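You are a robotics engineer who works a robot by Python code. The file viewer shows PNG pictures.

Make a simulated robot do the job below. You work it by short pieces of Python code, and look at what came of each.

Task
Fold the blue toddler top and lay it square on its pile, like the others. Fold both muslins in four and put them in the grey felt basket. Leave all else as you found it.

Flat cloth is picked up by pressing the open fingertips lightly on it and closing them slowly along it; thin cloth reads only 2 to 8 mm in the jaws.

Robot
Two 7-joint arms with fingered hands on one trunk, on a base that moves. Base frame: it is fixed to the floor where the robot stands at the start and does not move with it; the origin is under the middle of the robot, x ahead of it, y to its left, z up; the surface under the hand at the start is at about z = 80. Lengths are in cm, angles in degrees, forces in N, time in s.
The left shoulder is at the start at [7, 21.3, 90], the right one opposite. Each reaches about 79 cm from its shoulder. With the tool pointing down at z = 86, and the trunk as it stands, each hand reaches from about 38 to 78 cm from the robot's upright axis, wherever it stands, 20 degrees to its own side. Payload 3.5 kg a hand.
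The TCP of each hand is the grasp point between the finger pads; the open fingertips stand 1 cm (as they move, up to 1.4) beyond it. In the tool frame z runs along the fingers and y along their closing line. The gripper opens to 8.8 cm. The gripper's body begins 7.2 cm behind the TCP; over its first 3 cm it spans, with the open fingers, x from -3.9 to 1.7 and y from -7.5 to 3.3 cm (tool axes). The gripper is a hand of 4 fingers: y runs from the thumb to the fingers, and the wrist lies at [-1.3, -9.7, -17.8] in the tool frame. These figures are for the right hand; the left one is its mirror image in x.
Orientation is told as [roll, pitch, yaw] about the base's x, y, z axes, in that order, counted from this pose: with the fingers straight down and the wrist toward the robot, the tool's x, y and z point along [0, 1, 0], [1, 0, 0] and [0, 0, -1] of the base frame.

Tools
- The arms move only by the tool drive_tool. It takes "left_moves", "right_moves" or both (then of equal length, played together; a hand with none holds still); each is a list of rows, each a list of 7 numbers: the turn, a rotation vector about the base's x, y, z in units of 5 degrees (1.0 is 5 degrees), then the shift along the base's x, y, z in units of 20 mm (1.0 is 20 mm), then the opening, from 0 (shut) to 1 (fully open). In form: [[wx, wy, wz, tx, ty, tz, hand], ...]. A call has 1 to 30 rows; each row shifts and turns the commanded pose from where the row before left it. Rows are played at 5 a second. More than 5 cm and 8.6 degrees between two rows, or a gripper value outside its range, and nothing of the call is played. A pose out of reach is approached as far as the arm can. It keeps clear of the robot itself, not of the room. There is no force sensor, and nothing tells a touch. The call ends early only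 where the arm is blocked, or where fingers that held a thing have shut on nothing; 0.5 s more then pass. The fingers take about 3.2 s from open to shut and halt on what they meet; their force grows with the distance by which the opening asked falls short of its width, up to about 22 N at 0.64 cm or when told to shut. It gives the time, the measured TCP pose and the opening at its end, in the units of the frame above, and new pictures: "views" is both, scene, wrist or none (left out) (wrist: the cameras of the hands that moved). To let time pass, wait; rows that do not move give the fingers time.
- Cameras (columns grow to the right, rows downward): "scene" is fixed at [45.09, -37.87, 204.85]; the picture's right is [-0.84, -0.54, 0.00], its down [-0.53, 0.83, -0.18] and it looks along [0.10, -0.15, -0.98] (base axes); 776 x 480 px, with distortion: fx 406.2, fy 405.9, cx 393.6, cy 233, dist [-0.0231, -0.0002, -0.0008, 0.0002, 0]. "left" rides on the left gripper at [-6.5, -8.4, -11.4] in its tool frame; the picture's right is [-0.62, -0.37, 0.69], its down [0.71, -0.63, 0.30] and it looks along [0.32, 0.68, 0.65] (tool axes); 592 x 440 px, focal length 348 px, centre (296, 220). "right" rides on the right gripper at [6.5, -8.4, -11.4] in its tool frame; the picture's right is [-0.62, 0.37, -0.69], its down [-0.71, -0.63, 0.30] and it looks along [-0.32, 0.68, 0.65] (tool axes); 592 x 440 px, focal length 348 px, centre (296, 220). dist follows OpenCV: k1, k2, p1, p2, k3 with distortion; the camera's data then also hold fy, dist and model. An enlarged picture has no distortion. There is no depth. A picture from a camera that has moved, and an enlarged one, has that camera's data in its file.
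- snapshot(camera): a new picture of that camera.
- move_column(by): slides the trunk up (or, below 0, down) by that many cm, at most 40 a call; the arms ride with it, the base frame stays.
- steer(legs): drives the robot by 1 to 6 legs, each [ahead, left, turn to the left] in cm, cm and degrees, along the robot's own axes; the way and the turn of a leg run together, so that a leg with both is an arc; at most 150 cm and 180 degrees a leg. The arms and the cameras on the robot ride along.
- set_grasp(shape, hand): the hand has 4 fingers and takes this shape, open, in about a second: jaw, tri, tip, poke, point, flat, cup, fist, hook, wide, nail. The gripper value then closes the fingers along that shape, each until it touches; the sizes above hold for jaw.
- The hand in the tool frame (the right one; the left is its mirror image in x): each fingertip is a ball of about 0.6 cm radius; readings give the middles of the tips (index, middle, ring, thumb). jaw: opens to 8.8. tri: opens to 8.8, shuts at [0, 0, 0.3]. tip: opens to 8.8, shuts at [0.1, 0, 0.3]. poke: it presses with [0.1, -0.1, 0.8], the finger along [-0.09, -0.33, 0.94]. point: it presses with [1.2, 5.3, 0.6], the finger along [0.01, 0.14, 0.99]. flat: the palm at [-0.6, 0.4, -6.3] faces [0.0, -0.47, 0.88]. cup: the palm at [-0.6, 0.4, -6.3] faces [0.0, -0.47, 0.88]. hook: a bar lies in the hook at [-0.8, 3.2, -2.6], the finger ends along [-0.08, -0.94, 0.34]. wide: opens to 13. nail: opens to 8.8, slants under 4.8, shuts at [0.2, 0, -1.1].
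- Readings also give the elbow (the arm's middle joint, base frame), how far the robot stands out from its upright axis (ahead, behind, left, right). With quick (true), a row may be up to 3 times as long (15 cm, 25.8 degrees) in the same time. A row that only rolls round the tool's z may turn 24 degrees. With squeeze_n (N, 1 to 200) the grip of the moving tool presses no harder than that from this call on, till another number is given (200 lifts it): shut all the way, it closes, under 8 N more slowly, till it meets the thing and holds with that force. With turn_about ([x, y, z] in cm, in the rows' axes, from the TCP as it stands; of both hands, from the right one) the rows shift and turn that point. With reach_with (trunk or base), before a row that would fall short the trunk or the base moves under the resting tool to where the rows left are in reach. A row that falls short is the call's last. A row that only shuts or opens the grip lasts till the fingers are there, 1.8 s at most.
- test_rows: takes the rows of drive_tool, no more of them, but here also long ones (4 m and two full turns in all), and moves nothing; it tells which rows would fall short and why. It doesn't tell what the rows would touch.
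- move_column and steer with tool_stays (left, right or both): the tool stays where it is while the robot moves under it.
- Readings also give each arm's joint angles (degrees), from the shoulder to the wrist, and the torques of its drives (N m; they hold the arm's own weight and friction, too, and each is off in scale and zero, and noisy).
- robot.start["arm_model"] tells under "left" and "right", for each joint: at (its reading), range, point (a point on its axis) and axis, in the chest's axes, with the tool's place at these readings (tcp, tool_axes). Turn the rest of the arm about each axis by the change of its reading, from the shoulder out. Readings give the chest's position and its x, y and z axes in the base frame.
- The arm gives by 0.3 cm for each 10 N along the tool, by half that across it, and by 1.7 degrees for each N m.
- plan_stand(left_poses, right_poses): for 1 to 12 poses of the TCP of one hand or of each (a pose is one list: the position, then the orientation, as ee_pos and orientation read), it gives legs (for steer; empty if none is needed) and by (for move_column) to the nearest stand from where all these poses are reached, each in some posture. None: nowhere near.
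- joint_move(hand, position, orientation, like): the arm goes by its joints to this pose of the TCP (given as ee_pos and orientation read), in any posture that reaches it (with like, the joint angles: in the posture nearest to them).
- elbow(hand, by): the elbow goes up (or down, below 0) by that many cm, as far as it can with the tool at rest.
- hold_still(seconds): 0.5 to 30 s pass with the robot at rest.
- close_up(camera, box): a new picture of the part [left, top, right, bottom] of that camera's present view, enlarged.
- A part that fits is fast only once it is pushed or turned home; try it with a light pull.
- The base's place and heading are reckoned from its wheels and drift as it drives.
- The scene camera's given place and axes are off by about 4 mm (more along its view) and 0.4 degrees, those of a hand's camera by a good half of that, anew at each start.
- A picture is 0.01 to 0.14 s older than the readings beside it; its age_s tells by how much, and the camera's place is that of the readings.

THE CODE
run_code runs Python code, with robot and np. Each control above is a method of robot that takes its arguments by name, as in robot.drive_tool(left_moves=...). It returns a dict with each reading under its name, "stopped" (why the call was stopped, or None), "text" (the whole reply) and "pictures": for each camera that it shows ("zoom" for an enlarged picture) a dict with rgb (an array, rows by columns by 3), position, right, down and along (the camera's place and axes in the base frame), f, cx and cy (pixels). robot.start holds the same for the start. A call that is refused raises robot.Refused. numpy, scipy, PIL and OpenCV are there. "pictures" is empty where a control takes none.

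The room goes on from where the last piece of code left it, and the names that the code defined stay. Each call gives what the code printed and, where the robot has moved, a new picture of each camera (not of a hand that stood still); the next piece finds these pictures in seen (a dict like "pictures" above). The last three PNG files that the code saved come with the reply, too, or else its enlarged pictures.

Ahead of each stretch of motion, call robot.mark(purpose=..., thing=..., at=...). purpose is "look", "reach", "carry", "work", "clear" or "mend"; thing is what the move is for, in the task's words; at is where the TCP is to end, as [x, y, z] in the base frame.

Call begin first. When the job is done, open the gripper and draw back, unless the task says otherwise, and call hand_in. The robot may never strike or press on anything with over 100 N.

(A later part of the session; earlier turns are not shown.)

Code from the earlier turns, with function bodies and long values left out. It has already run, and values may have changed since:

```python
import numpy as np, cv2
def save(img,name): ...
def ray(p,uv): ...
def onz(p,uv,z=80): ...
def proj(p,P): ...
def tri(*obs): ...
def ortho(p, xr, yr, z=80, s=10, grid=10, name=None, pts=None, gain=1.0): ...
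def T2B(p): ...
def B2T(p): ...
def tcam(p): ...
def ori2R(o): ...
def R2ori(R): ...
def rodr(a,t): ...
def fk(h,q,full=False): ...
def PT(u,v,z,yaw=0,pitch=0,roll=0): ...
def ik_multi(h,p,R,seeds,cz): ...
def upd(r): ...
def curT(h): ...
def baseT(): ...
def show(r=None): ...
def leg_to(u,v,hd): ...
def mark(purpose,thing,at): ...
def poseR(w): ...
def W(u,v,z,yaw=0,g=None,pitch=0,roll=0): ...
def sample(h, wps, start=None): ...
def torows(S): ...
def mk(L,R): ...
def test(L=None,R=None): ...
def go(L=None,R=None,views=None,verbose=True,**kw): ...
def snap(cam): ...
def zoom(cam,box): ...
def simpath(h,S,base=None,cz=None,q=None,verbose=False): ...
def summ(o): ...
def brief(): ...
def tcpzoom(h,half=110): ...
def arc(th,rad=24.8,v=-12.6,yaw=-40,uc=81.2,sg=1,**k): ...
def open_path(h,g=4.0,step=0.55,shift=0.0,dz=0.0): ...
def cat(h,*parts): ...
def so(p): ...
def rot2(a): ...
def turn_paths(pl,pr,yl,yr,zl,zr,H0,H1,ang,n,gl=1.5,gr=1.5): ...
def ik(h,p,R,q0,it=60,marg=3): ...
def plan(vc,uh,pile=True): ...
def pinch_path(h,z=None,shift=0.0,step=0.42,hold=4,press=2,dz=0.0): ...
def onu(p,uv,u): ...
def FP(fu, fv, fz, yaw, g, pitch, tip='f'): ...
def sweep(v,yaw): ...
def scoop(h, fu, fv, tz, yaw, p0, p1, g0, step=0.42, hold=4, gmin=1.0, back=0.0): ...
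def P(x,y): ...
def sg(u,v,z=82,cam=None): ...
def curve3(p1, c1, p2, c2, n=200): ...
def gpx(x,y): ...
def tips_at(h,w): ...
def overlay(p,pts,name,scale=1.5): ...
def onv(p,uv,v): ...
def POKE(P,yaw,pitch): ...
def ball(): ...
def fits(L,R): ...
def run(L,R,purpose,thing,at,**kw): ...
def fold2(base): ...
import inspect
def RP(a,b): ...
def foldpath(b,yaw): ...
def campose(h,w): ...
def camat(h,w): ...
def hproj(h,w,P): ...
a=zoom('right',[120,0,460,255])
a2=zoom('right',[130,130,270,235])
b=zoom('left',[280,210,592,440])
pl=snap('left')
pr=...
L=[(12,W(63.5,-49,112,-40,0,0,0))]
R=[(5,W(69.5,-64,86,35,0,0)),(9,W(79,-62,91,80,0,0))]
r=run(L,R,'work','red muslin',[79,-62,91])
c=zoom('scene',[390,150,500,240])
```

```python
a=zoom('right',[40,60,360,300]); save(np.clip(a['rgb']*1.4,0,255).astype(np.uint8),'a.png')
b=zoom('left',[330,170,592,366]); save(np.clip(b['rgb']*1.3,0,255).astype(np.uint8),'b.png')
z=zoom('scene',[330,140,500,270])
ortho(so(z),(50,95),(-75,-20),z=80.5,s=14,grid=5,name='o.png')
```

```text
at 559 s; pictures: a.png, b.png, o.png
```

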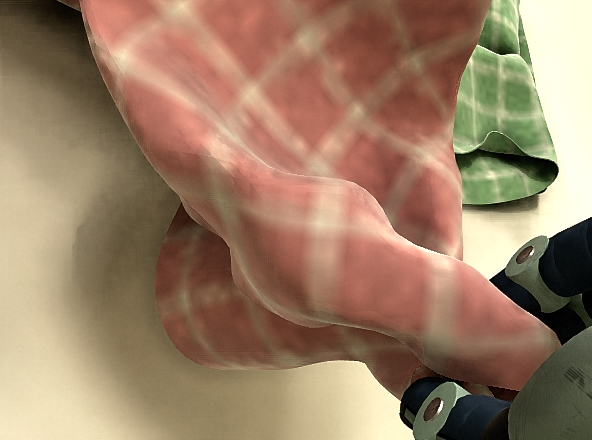

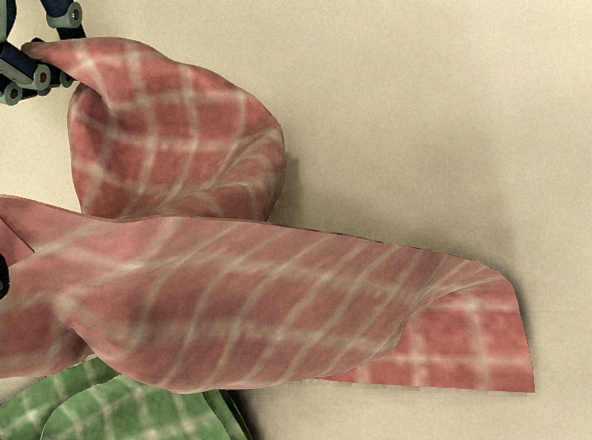

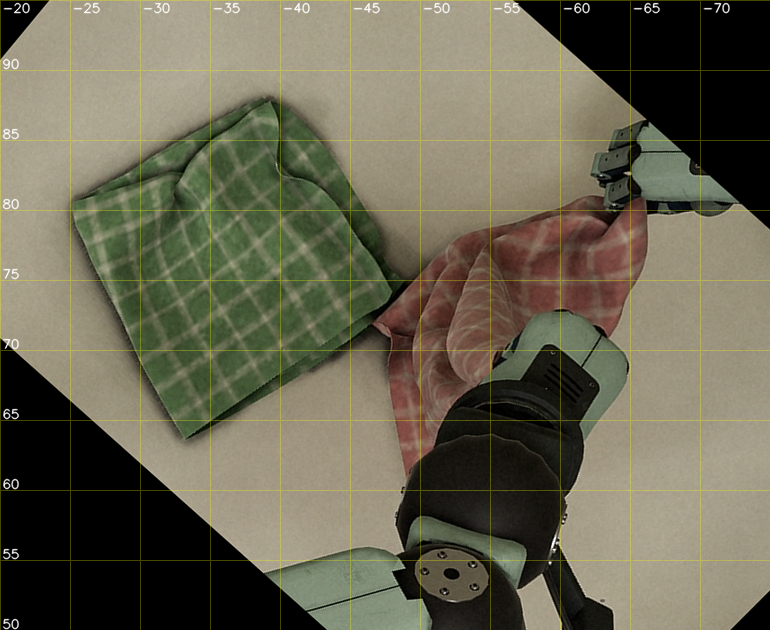

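```python
L=[(12,W(62.5,-46,113,-55,0,0,0))]
R=[(5,W(84,-57.5,90,100,0,0)),(7,W(88,-51,88,112,0,0))]
r=run(L,R,'work','red muslin',[88,-51,88])
c=zoom('scene',[370,150,480,235]); save(np.clip(c['rgb']*1.4,0,255).astype(np.uint8),'c.png')
```

```text
left_moves 12 max step cm 0.4 deg 1.9
right_moves 12 max step cm 1.8 deg 5.3
every row is in reach
left fingertips at the last pose, as now bent (base frame): [[47.6, -61.9, 112.7], [48.9, -61.6, 112.7], [50.1, -60.7, 112.9], [47.8, -60.9, 113.0]]
right fingertips at the last pose, as now bent (base frame): [[70.3, -71.8, 87.7], [71.8, -71.5, 87.8], [73.2, -71.7, 88.0], [70.8, -73.0, 88.0]]
t 562.0 base [ 23.7 -45.1  12.2] chest z 113.76
  left [ 62.52 -46.03 112.98 -54.8    0.2   -0.2 ] gap 0.57 q [135.9, 16.0, 85.3, 107.1, 48.2, -22.5, -44.6] tau [10.45, 2.57, 4.49, -5.53, -0.39, 0.54, 0.12] elb [ 45. -13. 135.]
     tips [[-0.49, 0.72, 0.27], [0.94, 0.78, 0.34], [2.26, 0.41, 0.14], [0.2, -0.18, -0.02]]
  right [ 87.97 -51.05  88.1  111.9    0.1   -0.1 ] gap 1.15 q [97.3, 16.7, 37.0, 34.5, 15.6, -76.1, -121.6] tau [23.03, 0.37, 2.37, -4.03, -0.32, -0.1, -0.07] elb [ 65. -65. 115.]
     tips [[0.52, 1.05, 0.3], [-1.05, 1.23, 0.17], [-2.29, 0.93, 0.02], [0.17, -0.16, 0.02]]
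  err left [ 0.02 -0.03 -0.02  0.2   0.2  -0.2 ]
  err right [-0.03 -0.05  0.1  -0.1   0.1  -0.1 ]
at 562 s; pictures: scene, right, left, c.png
```

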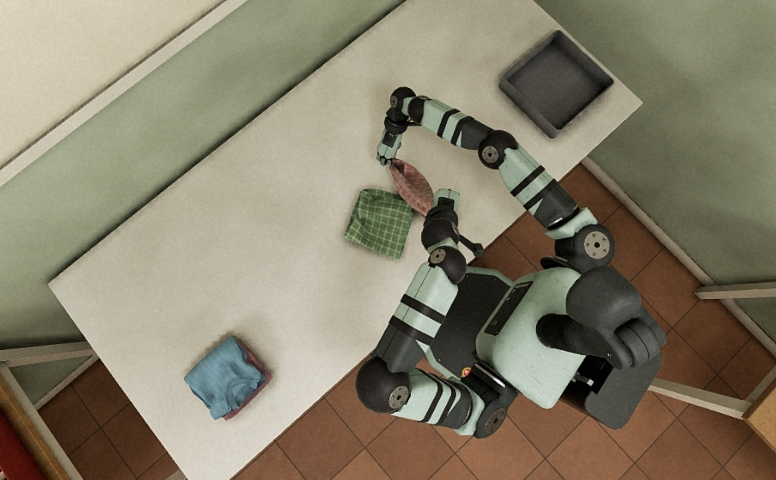

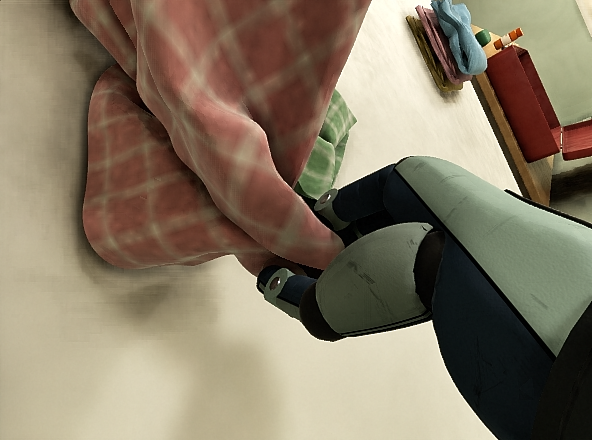

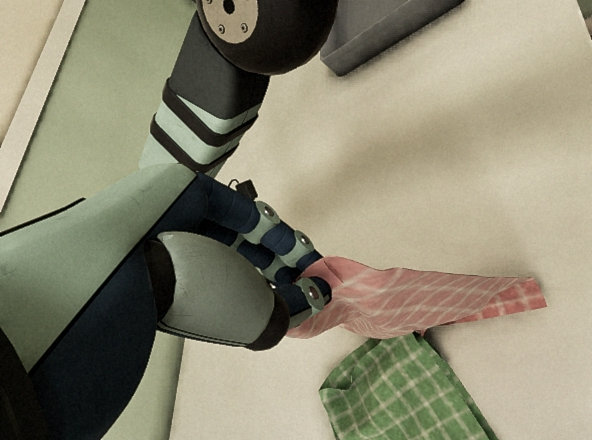

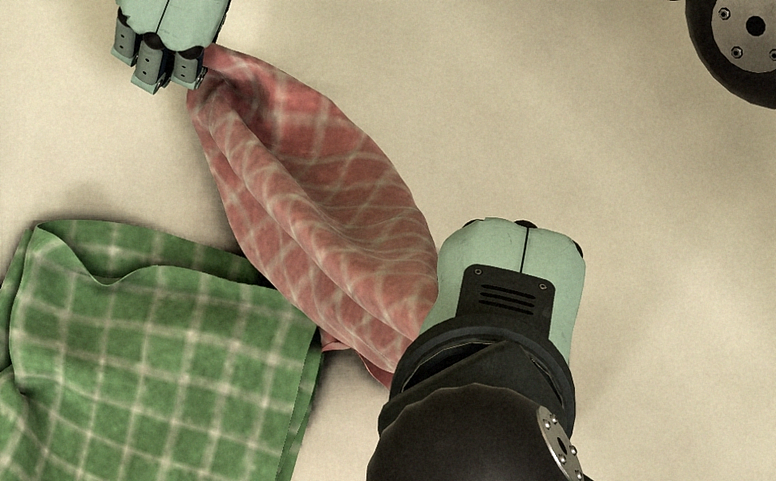

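```python
a=zoom('right',[40,0,360,300]); save(np.clip(a['rgb']*1.7,0,255).astype(np.uint8),'a.png')
a2=zoom('right',[50,0,210,130]); save(np.clip(a2['rgb']*1.9,0,255).astype(np.uint8),'a2.png')
pr=snap('right')
ortho(pr,(56,94),(-66,-36),z=81.5,s=18,grid=2,name='o.png',gain=1.5)
```

```text
at 562 s; pictures: a.png, a2.png, o.png
```

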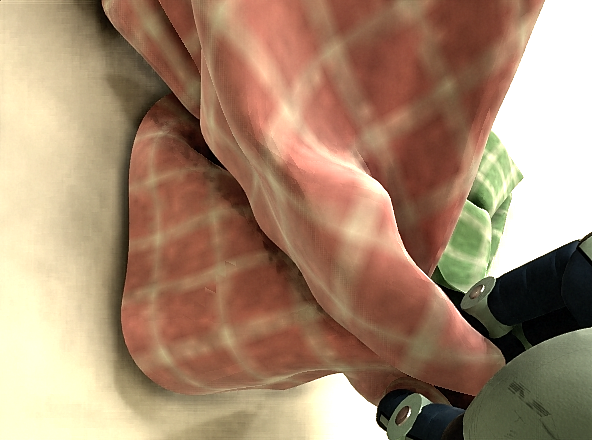

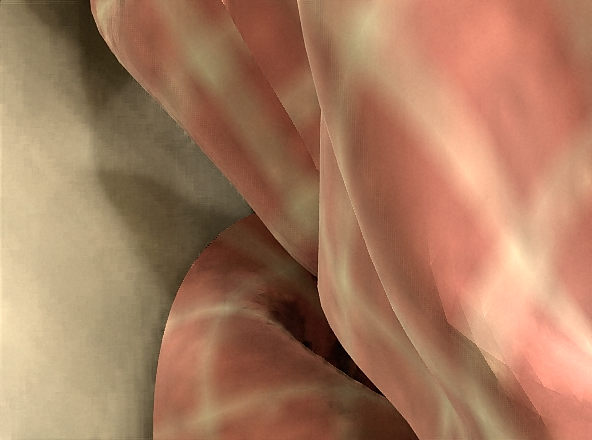

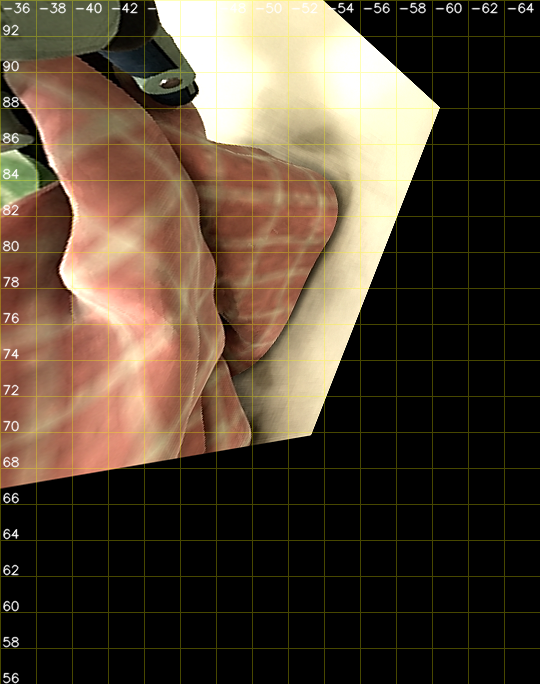

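```python
R=cat('right',[(5,W(87,-52,83,108,0,0))],lambda: open_path('right',g=5.0,step=0.8))
r=run([(6,W(63.5,-46,112.5,-55,0,0,0))],R,'carry','red muslin',[87,-52,83])
if r is not None:
    R=[(4,W(86.5,-55,89,106,5,0)),(8,W(76,-70,95,95,5,-8))]
    r=run(None,R,'clear','red muslin',[76,-70,95])
c=zoom('scene',[370,150,480,235]); save(np.clip(c['rgb']*1.4,0,255).astype(np.uint8),'c.png')
```

```text
left_moves 11 max step cm 0.3 deg 0.0
right_moves 11 max step cm 1.5 deg 1.2
every row is in reach
left fingertips at the last pose, as now bent (base frame): [[48.5, -62.2, 112.2], [49.9, -61.8, 112.2], [51.1, -61.0, 112.4], [48.8, -61.2, 112.5]]
right fingertips at the last pose, as now bent (base frame): [[69.2, -72.4, 82.7], [70.7, -72.3, 82.8], [72.0, -72.5, 83.0], [69.5, -73.7, 83.0]]
t 566.5 base [ 23.7 -45.1  12.2] chest z 113.76
  left [ 63.45 -46.05 112.55 -54.8    0.2   -0.2 ] gap 0.57 q [135.2, 15.3, 84.2, 105.6, 47.6, -22.3, -45.9] tau [10.72, 2.78, 4.49, -5.54, -0.42, 0.54, 0.13] elb [ 46. -13. 134.]
     tips [[-0.49, 0.72, 0.27], [0.94, 0.78, 0.34], [2.26, 0.41, 0.14], [0.2, -0.18, -0.02]]
  right [ 86.88 -52.03  83.06 108.    -0.4   -0.1 ] gap 4.88 q [94.0, 21.1, 39.6, 41.4, 14.8, -66.8, -121.7] tau [22.02, 0.13, 2.69, -3.68, -0.49, -0.21, 0.0] elb [ 65. -67. 114.]
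     tips [[0.44, 3.13, 0.39], [-0.99, 3.12, 0.4], [-2.25, 3.06, 0.02], [-0.08, -3.2, 0.21]]
  err left [-0.05 -0.05  0.05  0.2   0.2  -0.2 ]
  err right [-0.12 -0.03  0.06  0.   -0.4  -0.1 ]
right_moves 12 max step cm 3.3 deg 2.4
every row is in reach
right fingertips at the last pose, as now bent (base frame): [[54.4, -84.7, 95.1], [55.8, -85.0, 95.2], [57.1, -85.3, 95.5], [53.7, -91.0, 94.4]]
t 570.1 base [ 23.7 -45.1  12.2] chest z 113.76
  left [ 63.46 -46.07 112.54 -54.8    0.2   -0.2 ] gap 0.57 q [135.1, 15.5, 84.1, 105.5, 47.6, -22.4, -46.1] tau [10.99, 2.49, 4.57, -5.62, -0.44, 0.57, 0.13] elb [ 46. -13. 134.]
     tips [[-0.49, 0.72, 0.27], [0.94, 0.78, 0.34], [2.26, 0.41, 0.14], [0.2, -0.18, -0.02]]
  right [ 75.89 -70.1   95.    94.9   -8.1   -0.1 ] gap 4.88 q [137.5, 62.4, 25.1, 85.9, 37.6, -59.9, -134.4] tau [12.59, -6.27, 5.17, -2.39, -0.6, -0.41, 0.05] elb [ 52. -87. 123.]
     tips [[0.44, 3.13, 0.39], [-0.99, 3.12, 0.4], [-2.27, 3.19, 0.04], [-0.08, -3.2, 0.21]]
  err right [-0.11 -0.1   0.   -0.1  -0.1  -0.1 ]
at 570 s; pictures: scene, right, left, c.png
```

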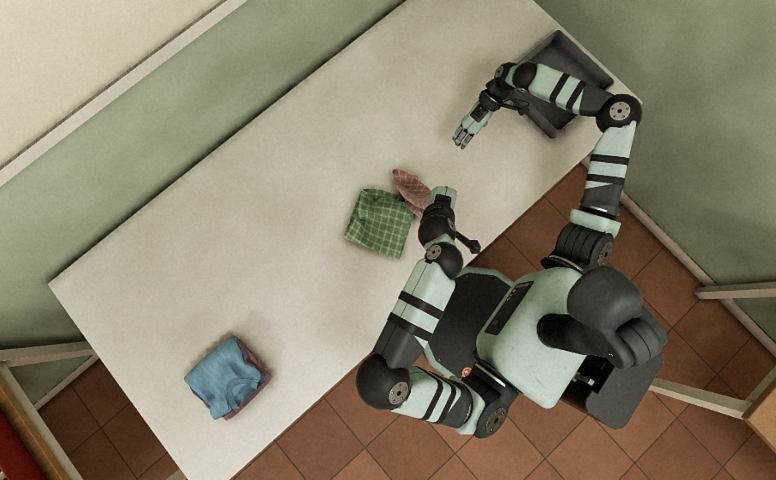

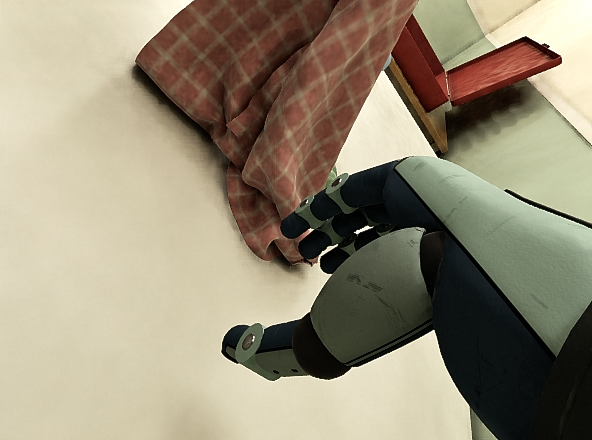

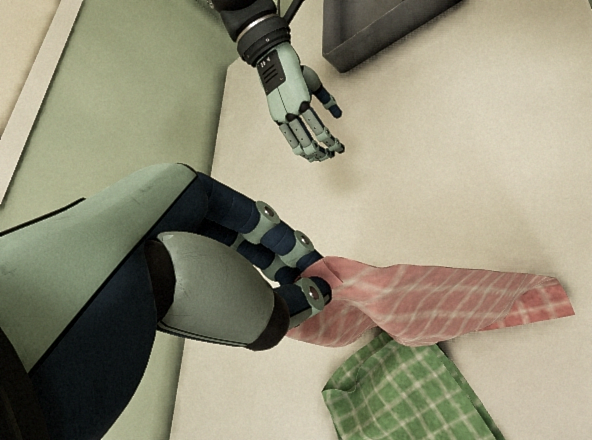

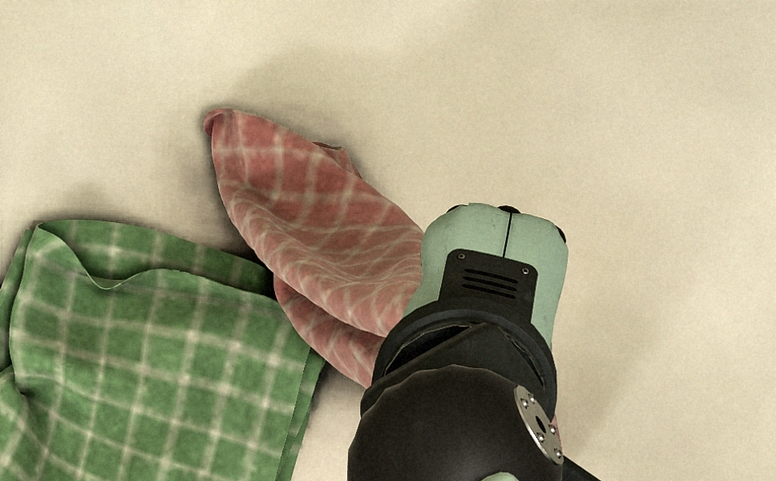

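```python
a=zoom('right',[100,0,470,278]); save(np.clip(a['rgb']*1.7,0,255).astype(np.uint8),'a.png')
a2=zoom('right',[170,40,350,175]); save(np.clip(a2['rgb']*1.9,0,255).astype(np.uint8),'a2.png')
a3=zoom('right',[190,140,370,275]); save(np.clip(a3['rgb']*1.9,0,255).astype(np.uint8),'a3.png')
```

```text
at 570 s; pictures: a.png, a2.png, a3.png
```

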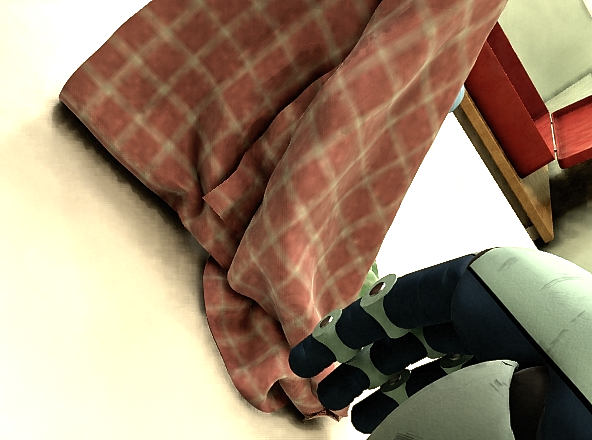

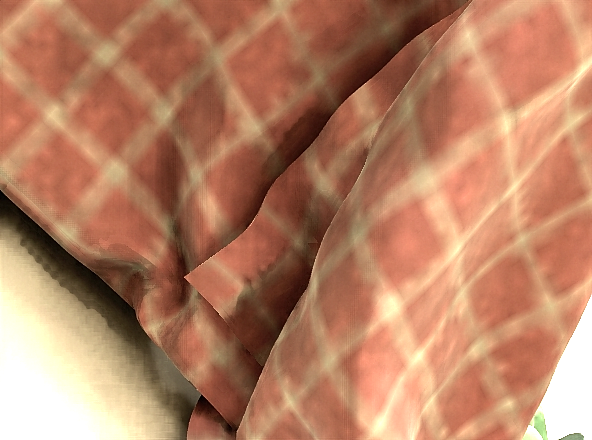

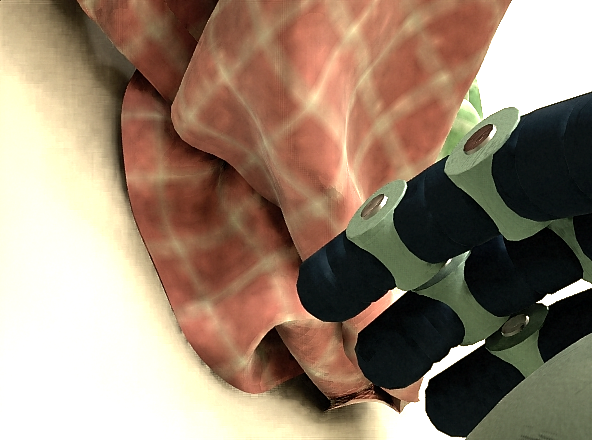

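```python
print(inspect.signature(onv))
for v in (-46,-48,-50,-52):
    print(v,np.round(onv(a2,(186,275),v),1),np.round(onv(a2,(465,3),v),1))
print('bottom fold',np.round(onz(a,(60,100),81),1),np.round(onz(a,(205,250),81),1),np.round(onz(a,(262,410),81),1),np.round(onz(a,(335,417),81),1))
```

```text
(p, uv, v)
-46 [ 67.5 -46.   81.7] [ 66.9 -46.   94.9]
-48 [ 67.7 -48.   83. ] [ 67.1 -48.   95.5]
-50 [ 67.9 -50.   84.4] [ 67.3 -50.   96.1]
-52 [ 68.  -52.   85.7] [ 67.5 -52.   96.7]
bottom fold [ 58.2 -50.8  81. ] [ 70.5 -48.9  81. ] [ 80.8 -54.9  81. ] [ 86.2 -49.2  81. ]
at 570 s; pictures: none, as the robot has not moved
```

```python
L=[(9,W(64,-60,111.3,-50,0,0,0))]
r=run(L,[(9,W(76,-77,95,95,5,-8))],'carry','red muslin',[64,-60,111.3])
a=zoom('right',[60,0,430,278]); save(np.clip(a['rgb']*1.6,0,255).astype(np.uint8),'a.png')
```

```text
left_moves 9 max step cm 2.3 deg 0.8
right_moves 9 max step cm 1.2 deg 0.0
every row is in reach
left fingertips at the last pose, as now bent (base frame): [[45.3, -75.8, 111.0], [46.6, -75.4, 111.0], [47.8, -74.4, 111.2], [45.5, -74.8, 111.3]]
right fingertips at the last pose, as now bent (base frame): [[52.5, -91.5, 95.1], [54.0, -91.8, 95.2], [55.3, -91.9, 95.5], [51.8, -97.7, 94.4]]
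t 572.5 base [ 23.7 -45.1  12.2] chest z 113.86
  left [ 64.   -60.05 111.34 -50.     0.1    0.1 ] gap 0.57 q [136.5, -11.2, 85.6, 84.9, 48.4, -19.2, -35.8] tau [9.42, 7.32, 4.1, -5.49, -0.41, 0.68, 0.08] elb [ 47. -27. 134.]
     tips [[-0.49, 0.72, 0.27], [0.94, 0.78, 0.34], [2.26, 0.41, 0.14], [0.2, -0.18, -0.02]]
  right [ 75.93 -77.04  95.    94.9   -8.1    0.  ] gap 4.88 q [139.5, 60.5, 14.0, 74.9, 37.5, -71.0, -144.1] tau [12.36, -7.18, 4.42, -2.91, -0.44, -0.44, 0.06] elb [ 52. -86. 124.]
     tips [[0.44, 3.13, 0.39], [-0.99, 3.12, 0.4], [-2.27, 3.19, 0.04], [-0.08, -3.2, 0.21]]
  err left [-0.   -0.05  0.04  0.    0.1   0.1 ]
  err right [-0.07 -0.04  0.   -0.1  -0.1   0.  ]
at 573 s; pictures: scene, right, left, a.png
```

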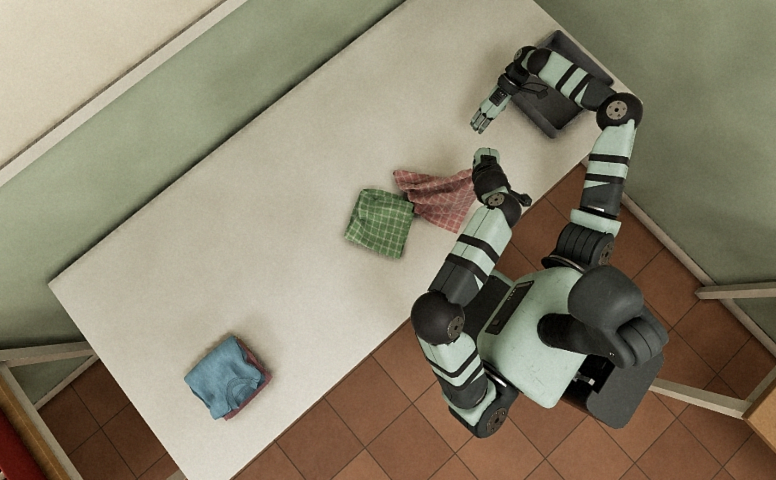

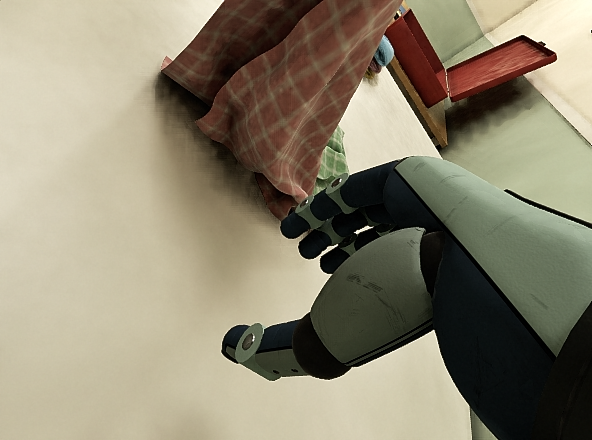

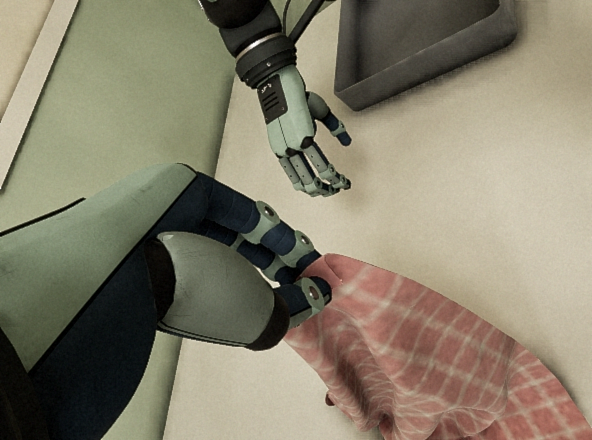

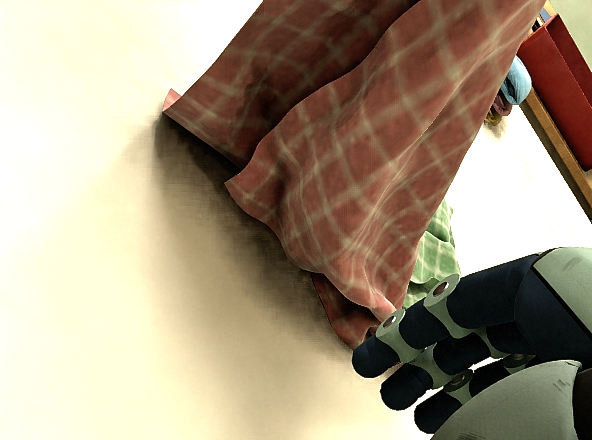

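```python
for v in (-54,-57,-60): print(v,np.round(onv(a,(225,183),v),1))
L=[(4,W(63.8,-58.5,108.5,-50,0,0,0)),(9,W(62,-45,102.5,-55,0,0,0))]
r=run(L,None,'carry','red muslin',[62,-45,102.5])
a=zoom('right',[60,0,430,278]); save(np.clip(a['rgb']*1.5,0,255).astype(np.uint8),'a.png')
c=zoom('scene',[380,155,490,240]); save(np.clip(c['rgb']*1.4,0,255).astype(np.uint8),'c.png')
```

```text
-54 [ 65.2 -54.   80.3]
-57 [ 65.7 -57.   82.5]
-60 [ 66.1 -60.   84.7]
left_moves 13 max step cm 2.3 deg 0.8
every row is in reach
left fingertips at the last pose, as now bent (base frame): [[47.4, -60.8, 102.2], [48.7, -60.5, 102.2], [49.9, -59.6, 102.4], [47.6, -59.8, 102.5]]
t 576.6 base [ 23.7 -45.1  12.2] chest z 113.83
  left [ 61.96 -45.04 102.5  -54.8   -0.1    0.1 ] gap 0.57 q [126.9, 17.1, 77.0, 119.2, 41.5, -4.8, -44.8] tau [10.97, 1.71, 4.92, -4.51, -0.41, 0.52, 0.08] elb [ 48. -12. 131.]
     tips [[-0.49, 0.72, 0.27], [0.94, 0.78, 0.34], [2.26, 0.41, 0.14], [0.2, -0.18, -0.02]]
  right [ 75.98 -77.07  95.    94.9   -8.1    0.  ] gap 4.88 q [139.3, 60.4, 14.0, 74.5, 37.4, -71.3, -144.1] tau [12.18, -6.9, 4.15, -3.03, -0.37, -0.39, 0.0] elb [ 52. -86. 124.]
     tips [[0.44, 3.13, 0.39], [-0.99, 3.12, 0.4], [-2.27, 3.19, 0.04], [-0.08, -3.2, 0.21]]
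  err left [-0.04 -0.04  0.    0.2  -0.1   0.1 ]
at 577 s; pictures: scene, left, a.png, c.png
```

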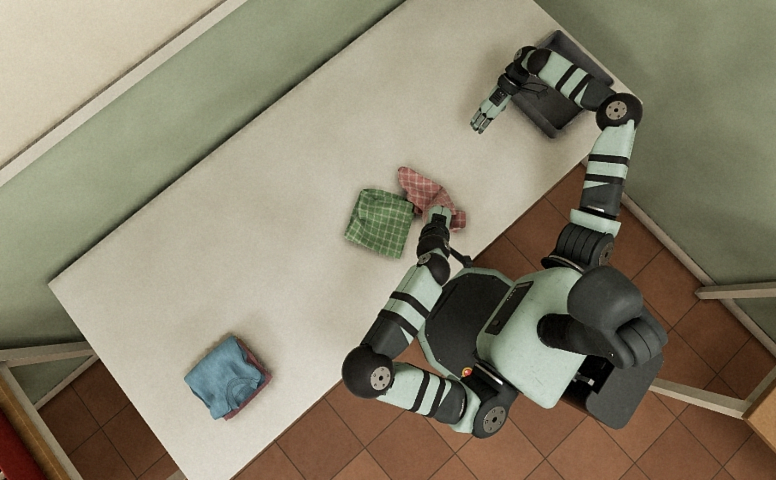

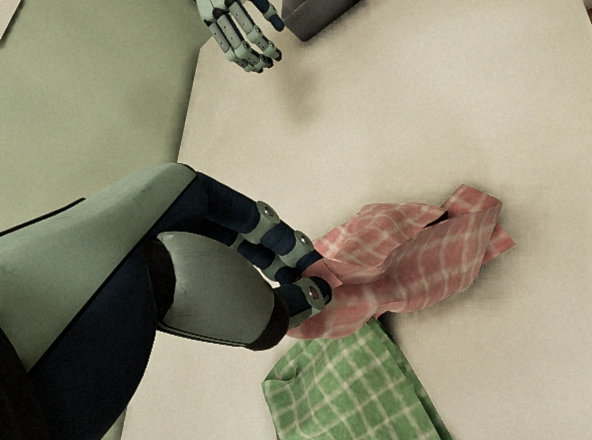

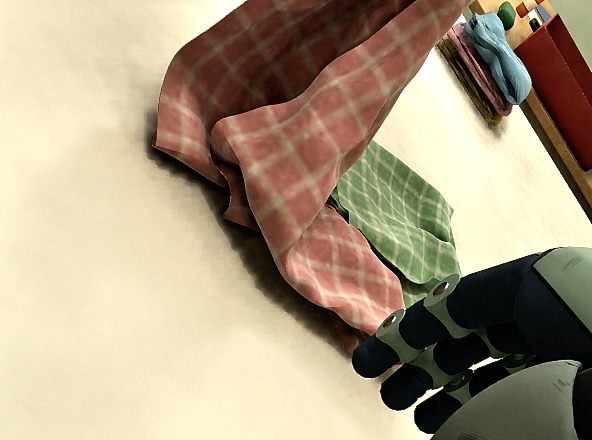

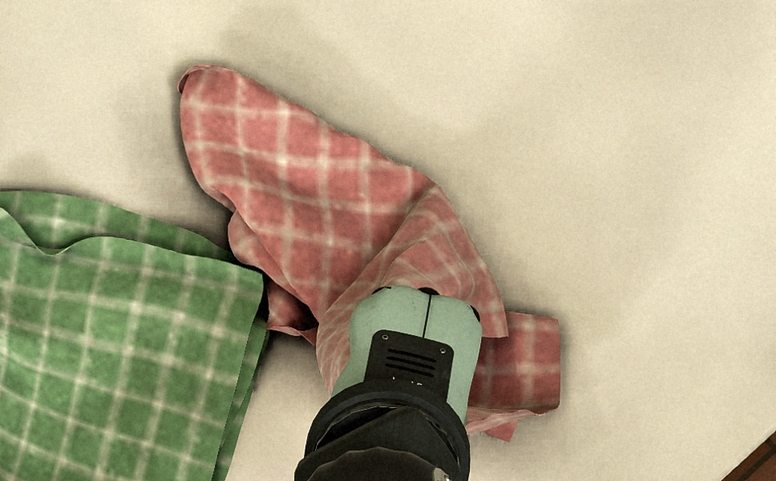

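```python
a2=zoom('right',[150,50,290,190]); save(np.clip(a2['rgb']*1.7,0,255).astype(np.uint8),'a2.png')
b=zoom('left',[340,160,540,310]); save(np.clip(b['rgb']*1.4,0,255).astype(np.uint8),'b.png')
ortho(so(c),(50,92),(-68,-36),z=82,s=18,grid=2,name='o.png',gain=1.3)
```

```text
at 577 s; pictures: a2.png, b.png, o.png
```

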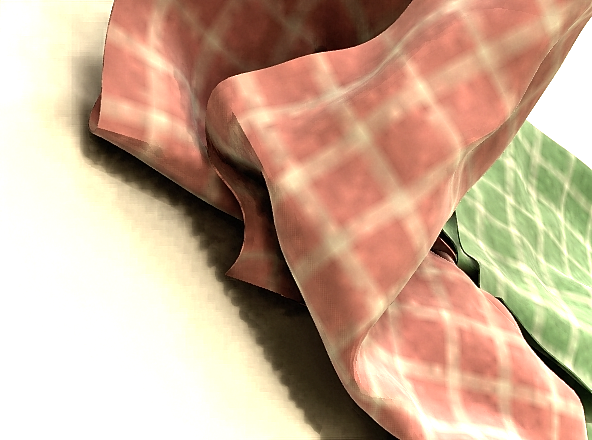

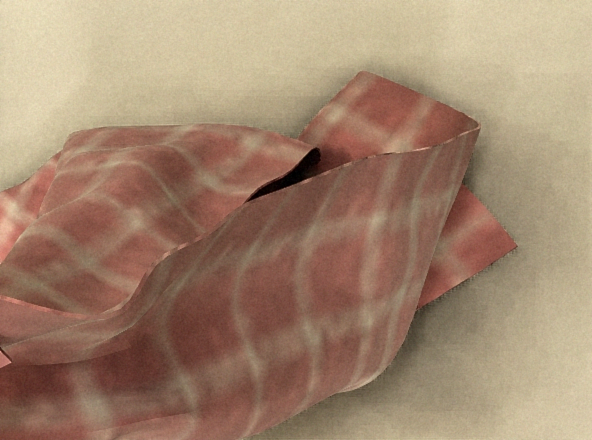

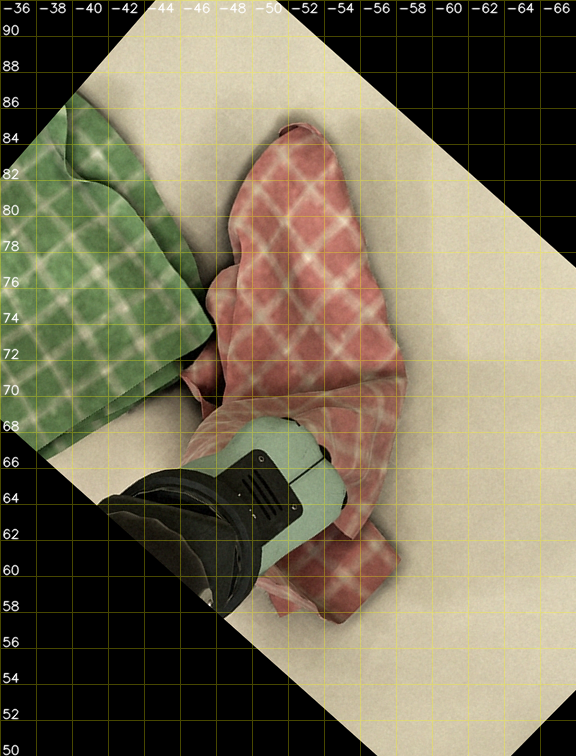

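```python
print(np.round(onz(a2,(225,275),81),1))
L=[(9,W(61,-37,104,-55,0,0,0))]
r=run(L,None,'carry','red muslin',[61,-37,104])
a=zoom('right',[130,20,370,200]); save(np.clip(a['rgb']*1.5,0,255).astype(np.uint8),'a.png')
c=zoom('scene',[380,155,490,240]); save(np.clip(c['rgb']*1.4,0,255).astype(np.uint8),'c.png')
```

```text
[ 67.1 -57.7  81. ]
left_moves 9 max step cm 1.4 deg 0.0
every row is in reach
left fingertips at the last pose, as now bent (base frame): [[48.6, -52.9, 103.7], [49.9, -52.5, 103.7], [51.1, -51.7, 103.9], [48.8, -51.8, 104.0]]
t 579.3 base [ 23.7 -45.1  12.2] chest z 113.86
  left [ 61.03 -37.04 104.02 -55.2    0.     0.1 ] gap 0.57 q [129.5, 33.5, 75.3, 126.1, 42.8, -11.0, -52.9] tau [11.02, 0.65, 4.62, -4.29, -0.41, 0.43, 0.07] elb [ 44.  -4. 130.]
     tips [[-0.49, 0.72, 0.27], [0.94, 0.78, 0.34], [2.26, 0.41, 0.14], [0.2, -0.18, -0.02]]
  right [ 75.99 -77.1   94.96  94.9   -8.1    0.  ] gap 4.88 q [139.1, 60.4, 14.0, 74.4, 37.3, -71.4, -144.2] tau [12.78, -7.03, 4.18, -2.75, -0.34, -0.32, 0.02] elb [ 52. -86. 124.]
     tips [[0.44, 3.13, 0.39], [-0.99, 3.12, 0.4], [-2.27, 3.19, 0.04], [-0.08, -3.2, 0.21]]
  err left [ 0.03 -0.04  0.02 -0.2   0.    0.1 ]
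at 580 s; pictures: scene, left, a.png, c.png
```

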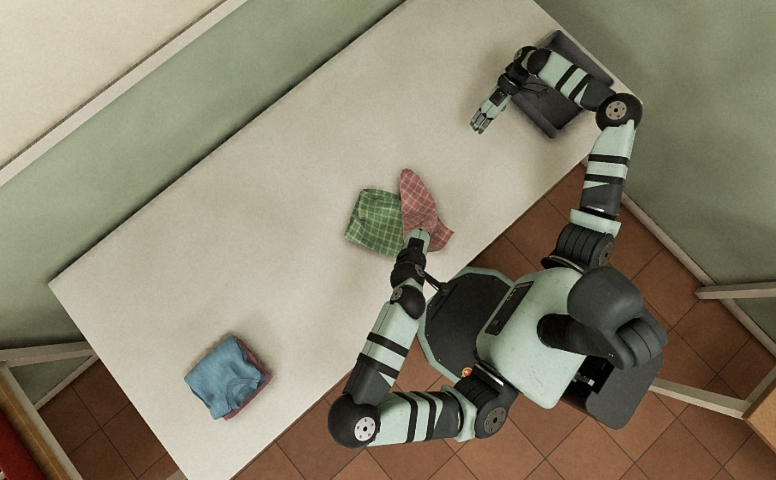

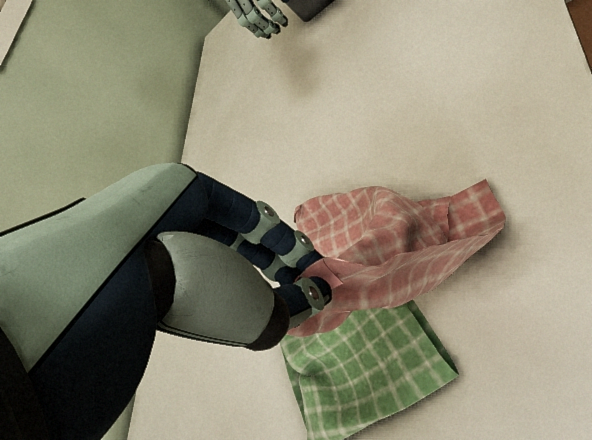

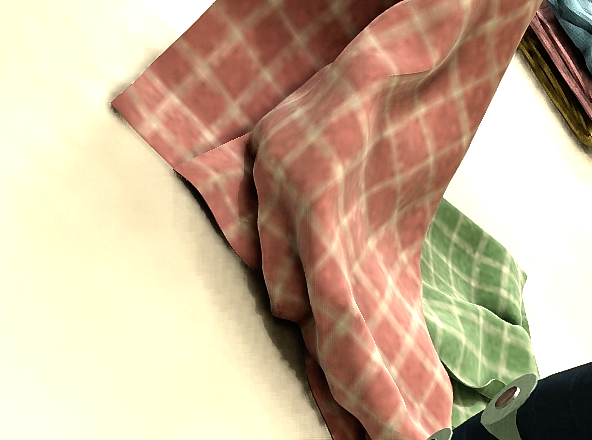

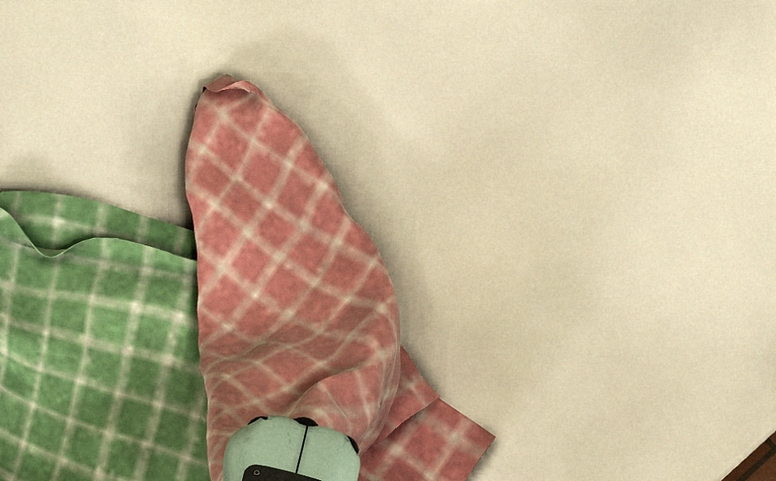

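```python
a2=zoom('right',[160,40,280,150]); save(np.clip(a2['rgb']*1.6,0,255).astype(np.uint8),'a2.png')
c=zoom('scene',[405,205,475,258]); save(np.clip(c['rgb']*1.4,0,255).astype(np.uint8),'c.png')
ortho(so(c),(52,76),(-62,-38),z=81.5,s=28,grid=2,name='o.png',gain=1.3)
```

```text
at 580 s; pictures: a2.png, c.png, o.png
```

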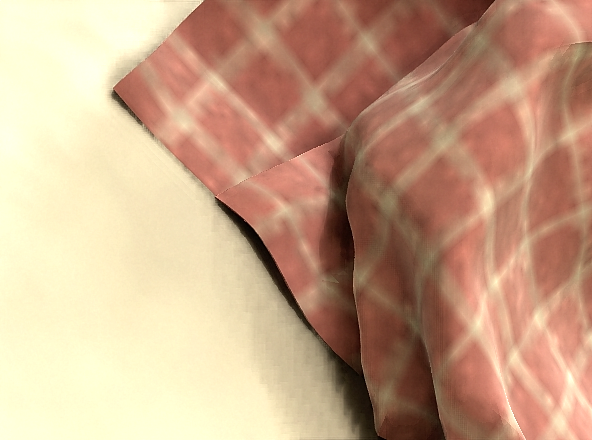

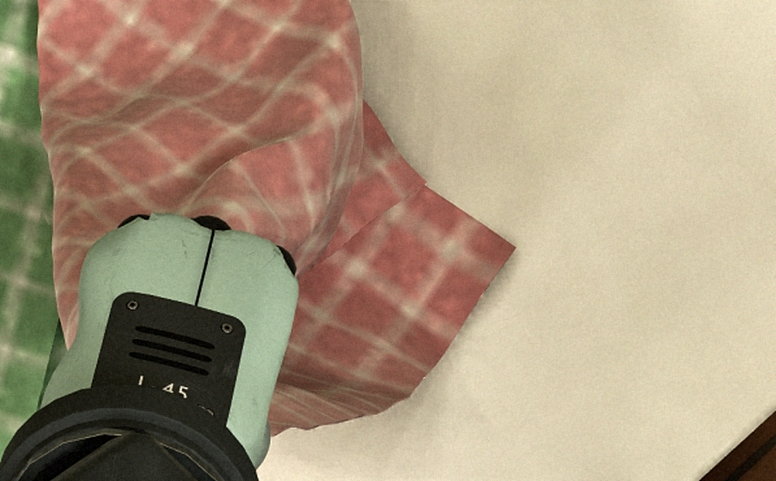

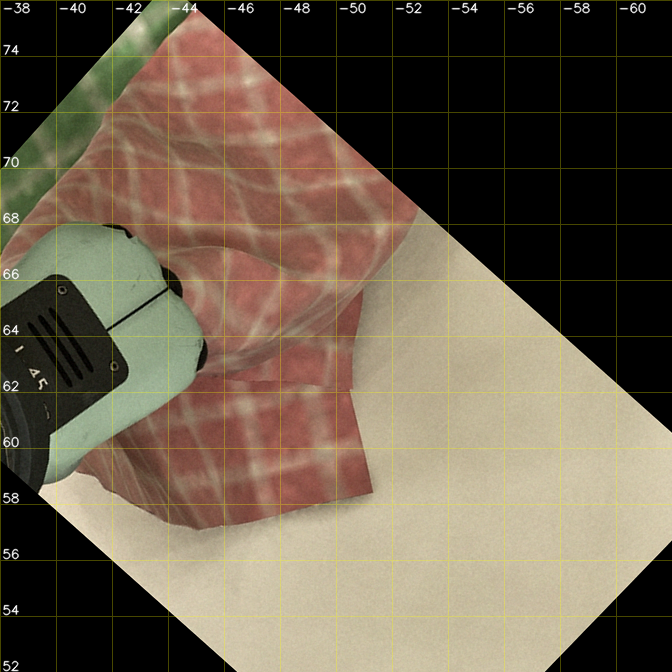

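```python
cs=so(c)
print('Q',tri((cs,(427,186)),(a2,(218,197))))
print('P',tri((cs,(516,247)),(a2,(113,93))))
def dense(c,n=200):
    c=np.array(c,float); t=np.r_[0,np.cumsum(np.linalg.norm(np.diff(c,axis=0),axis=1))]; s=np.linspace(0,t[-1],n)
    return np.c_[np.interp(s,t,c[:,0]),np.interp(s,t,c[:,1])]
h2=dense([(218,197),(245,222),(270,262),(290,298),(310,328),(335,352),(357,372)],60)
for uv in ((412,167),(397,148),(383,124),(367,104)):
    best=min(((tri((cs,uv),(a2,tuple(q))),q) for q in h2),key=lambda x:x[0][1][0]); print(uv,best)
# bulge edge
h3=dense([(350,135),(347,200),(355,260),(360,350),(375,430)],60)
for uv in ((362,180),(363,120),(362,60),(345,220)):
    best=min(((tri((cs,uv),(a2,tuple(q))),q) for q in h3),key=lambda x:x[0][1][0]); print('bulge',uv,best)
```

```text
Q (array([ 62.32, -50.73,  80.28]), [0.26, 0.26])
P (array([ 58.67, -51.57,  80.2 ]), [0.22, 0.22])
(412, 167) ((array([ 62.9 , -50.82,  80.45]), [0.01, 0.01]), array([226.4168168 , 204.79334889]))
(397, 148) ((array([ 63.74, -50.85,  80.6 ]), [0.02, 0.02]), array([247.78929716, 226.46287545]))
(383, 124) ((array([ 64.64, -51.07,  80.64]), [0.02, 0.02]), array([264.00131884, 252.40211015]))
(367, 104) ((array([ 65.55, -51.16,  80.53]), [0.0, 0.0]), array([281.21548158, 282.18786684]))
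bulge (362, 180) ((array([ 63.46, -48.47,  83.84]), [0.03, 0.03]), array([350., 135.]))
bulge (363, 120) ((array([ 64.97, -50.02,  83.33]), [0.0, 0.0]), array([347.0529716 , 200.39728702]))
bulge (362, 60) ((array([ 66.52, -51.45,  83.19]), [0.02, 0.02]), array([355.01684416, 260.30319481]))
bulge (345, 220) ((array([ 63.06, -47.23,  83.14]), [0.21, 0.21]), array([350., 135.]))
at 580 s; pictures: none, as the robot has not moved
```

```python
L=[(7,W(65,-51,112,-50,0,0,0)),(6,W(69,-65,110.3,-45,0,0,0)),(4,W(69.5,-69.5,106,-45,0,0,0))]
R=[(14,W(76,-84,95,80,5,-8))]
r=run(L,R,'mend','red muslin',[69.5,-69.5,106])
a=zoom('right',[60,0,430,278]); save(np.clip(a['rgb']*1.5,0,255).astype(np.uint8),'a.png')
```

```text
left_moves 17 max step cm 3.2 deg 1.1
right_moves 17 max step cm 0.7 deg 1.6
left hand would fall short: row 11, 12, 13, 14, 15, 16, 17 (row 11: the arm would meet the robot's body; short by 0.9 cm and 0.0 degrees; no clear posture reaches the last pose from here; it does with the base 0.0 cm ahead and -10.0 to the left; it does with the tool turned by [-26.0, -15.0, 0.0] degrees about the base axes; with reach_with the robot looks for a place from which the rows are in reach)
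left fingertips at the last pose, as now bent (base frame): [[48.2, -86.5, 105.7], [49.4, -85.9, 105.7], [50.4, -84.9, 105.9], [48.2, -85.4, 106.0]]
right fingertips at the last pose, as now bent (base frame): [[51.4, -98.4, 95.1], [52.8, -99.0, 95.2], [54.0, -99.5, 95.5], [49.2, -104.2, 94.4]]
SHORT
at 580 s; pictures: scene, a.png
```

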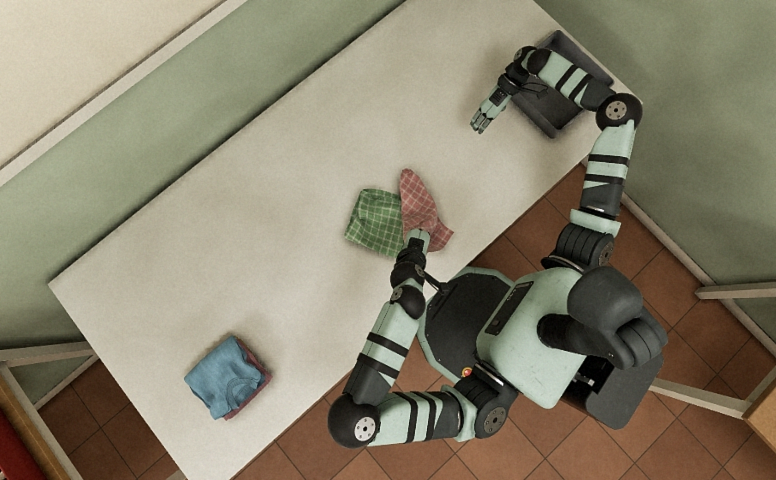

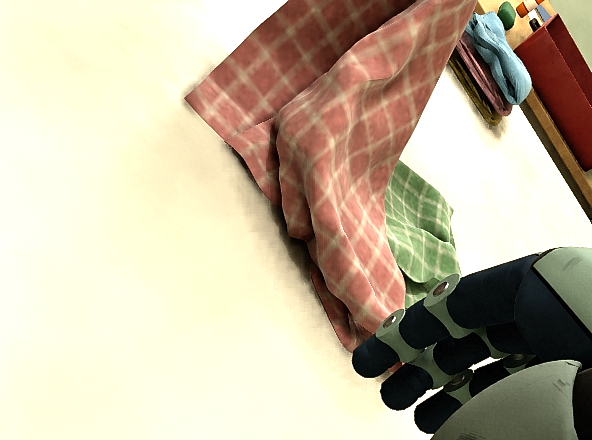

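```python
for yaw,p in ((-80,-15),(-80,-25),(-90,-20)):
    L=[(7,W(65,-51,112,-65,0,p/2,0)),(6,W(69,-65,110.3,yaw,0,p,0)),(4,W(69.5,-69.5,106,yaw,0,p,0))]
    print(yaw,p); test(L,R)
```

```text
-80 -15
left_moves 17 max step cm 3.2 deg 3.7
right_moves 17 max step cm 0.7 deg 1.6
left hand would fall short: row 16 (row 16: the arm would meet the robot's body; short by 0.8 cm and 0.0 degrees; the last pose is in reach with the trunk moved by 5.0 cm; with reach_with the robot looks for a place from which the rows are in reach)
left fingertips at the last pose, as now bent (base frame): [[47.7, -86.3, 105.9], [49.1, -86.6, 105.9], [50.5, -86.3, 106.0], [48.4, -85.5, 106.0]]
right fingertips at the last pose, as now bent (base frame): [[51.4, -98.4, 95.1], [52.8, -99.0, 95.2], [54.0, -99.5, 95.5], [49.2, -104.2, 94.4]]
-80 -25
left_moves 17 max step cm 3.2 deg 4.3
right_moves 17 max step cm 0.7 deg 1.6
every row is in reach
left fingertips at the last pose, as now bent (base frame): [[47.7, -86.3, 106.0], [49.1, -86.6, 106.1], [50.5, -86.3, 106.1], [48.4, -85.5, 105.9]]
right fingertips at the last pose, as now bent (base frame): [[51.4, -98.4, 95.1], [52.8, -99.0, 95.2], [54.0, -99.5, 95.5], [49.2, -104.2, 94.4]]
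-90 -20
left_moves 17 max step cm 3.2 deg 6.1
right_moves 17 max step cm 0.7 deg 1.6
every row is in reach
left fingertips at the last pose, as now bent (base frame): [[47.6, -86.2, 106.0], [48.9, -86.7, 106.0], [50.4, -86.7, 106.1], [48.4, -85.5, 105.9]]
right fingertips at the last pose, as now bent (base frame): [[51.4, -98.4, 95.1], [52.8, -99.0, 95.2], [54.0, -99.5, 95.5], [49.2, -104.2, 94.4]]
at 580 s; pictures: scene
```

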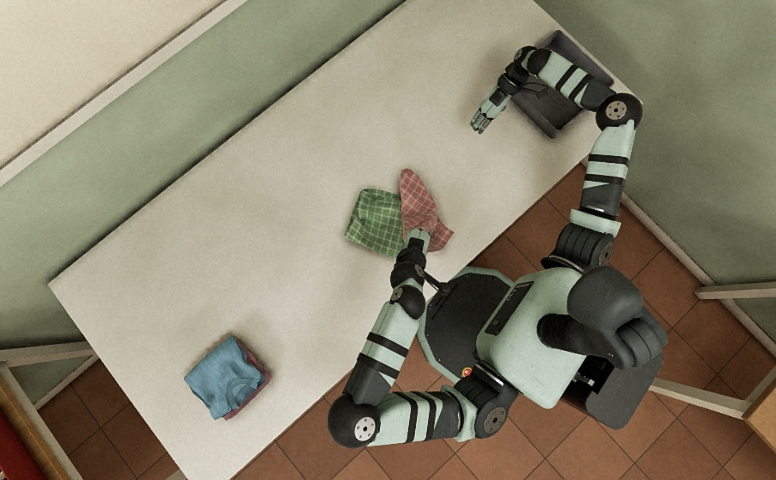

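```python
L=[(7,W(65,-51,112,-70,0,-10,0)),(7,W(69,-65.5,110.3,-88,0,-20,0))]
R=[(12,W(76,-84,95,80,5,-8))]
r=run(L,R,'mend','red muslin',[69,-65.5,110.3])
a=zoom('right',[60,0,430,278]); save(np.clip(a['rgb']*1.5,0,255).astype(np.uint8),'a.png')
```

```text
left_moves 14 max step cm 3.2 deg 3.9
right_moves 14 max step cm 0.9 deg 1.9
every row is in reach
left fingertips at the last pose, as now bent (base frame): [[48.2, -82.3, 110.3], [49.5, -82.7, 110.3], [51.0, -82.6, 110.4], [49.0, -81.5, 110.3]]
right fingertips at the last pose, as now bent (base frame): [[51.5, -98.3, 95.1], [52.8, -99.0, 95.2], [54.0, -99.5, 95.5], [49.2, -104.2, 94.4]]
t 582.9 base [ 23.7 -45.1  12.2] chest z 113.75
  left [ 69.08 -65.55 110.35 -88.   -20.2    0.1 ] gap 0.57 q [116.8, -11.9, 79.5, 66.9, 17.2, -33.4, -73.1] tau [13.86, 4.26, 4.88, -4.66, -0.81, 0.34, 0.14] elb [ 53. -26. 126.]
     tips [[-0.49, 0.72, 0.27], [0.94, 0.78, 0.34], [2.26, 0.41, 0.14], [0.2, -0.18, -0.02]]
  right [ 76.01 -84.01  95.03  80.    -8.2   -0.1 ] gap 4.88 q [146.6, 66.8, 7.5, 68.2, 41.1, -69.9, -142.4] tau [10.34, -8.9, 4.17, -3.0, -0.46, -0.45, -0.01] elb [ 50. -89. 122.]
     tips [[0.44, 3.13, 0.39], [-0.99, 3.12, 0.4], [-2.27, 3.19, 0.04], [-0.08, -3.2, 0.21]]
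  err left [ 0.08 -0.05  0.05 -0.   -0.2   0.1 ]
  err right [ 0.01 -0.01  0.03  0.   -0.2  -0.1 ]
at 583 s; pictures: scene, right, left, a.png
```

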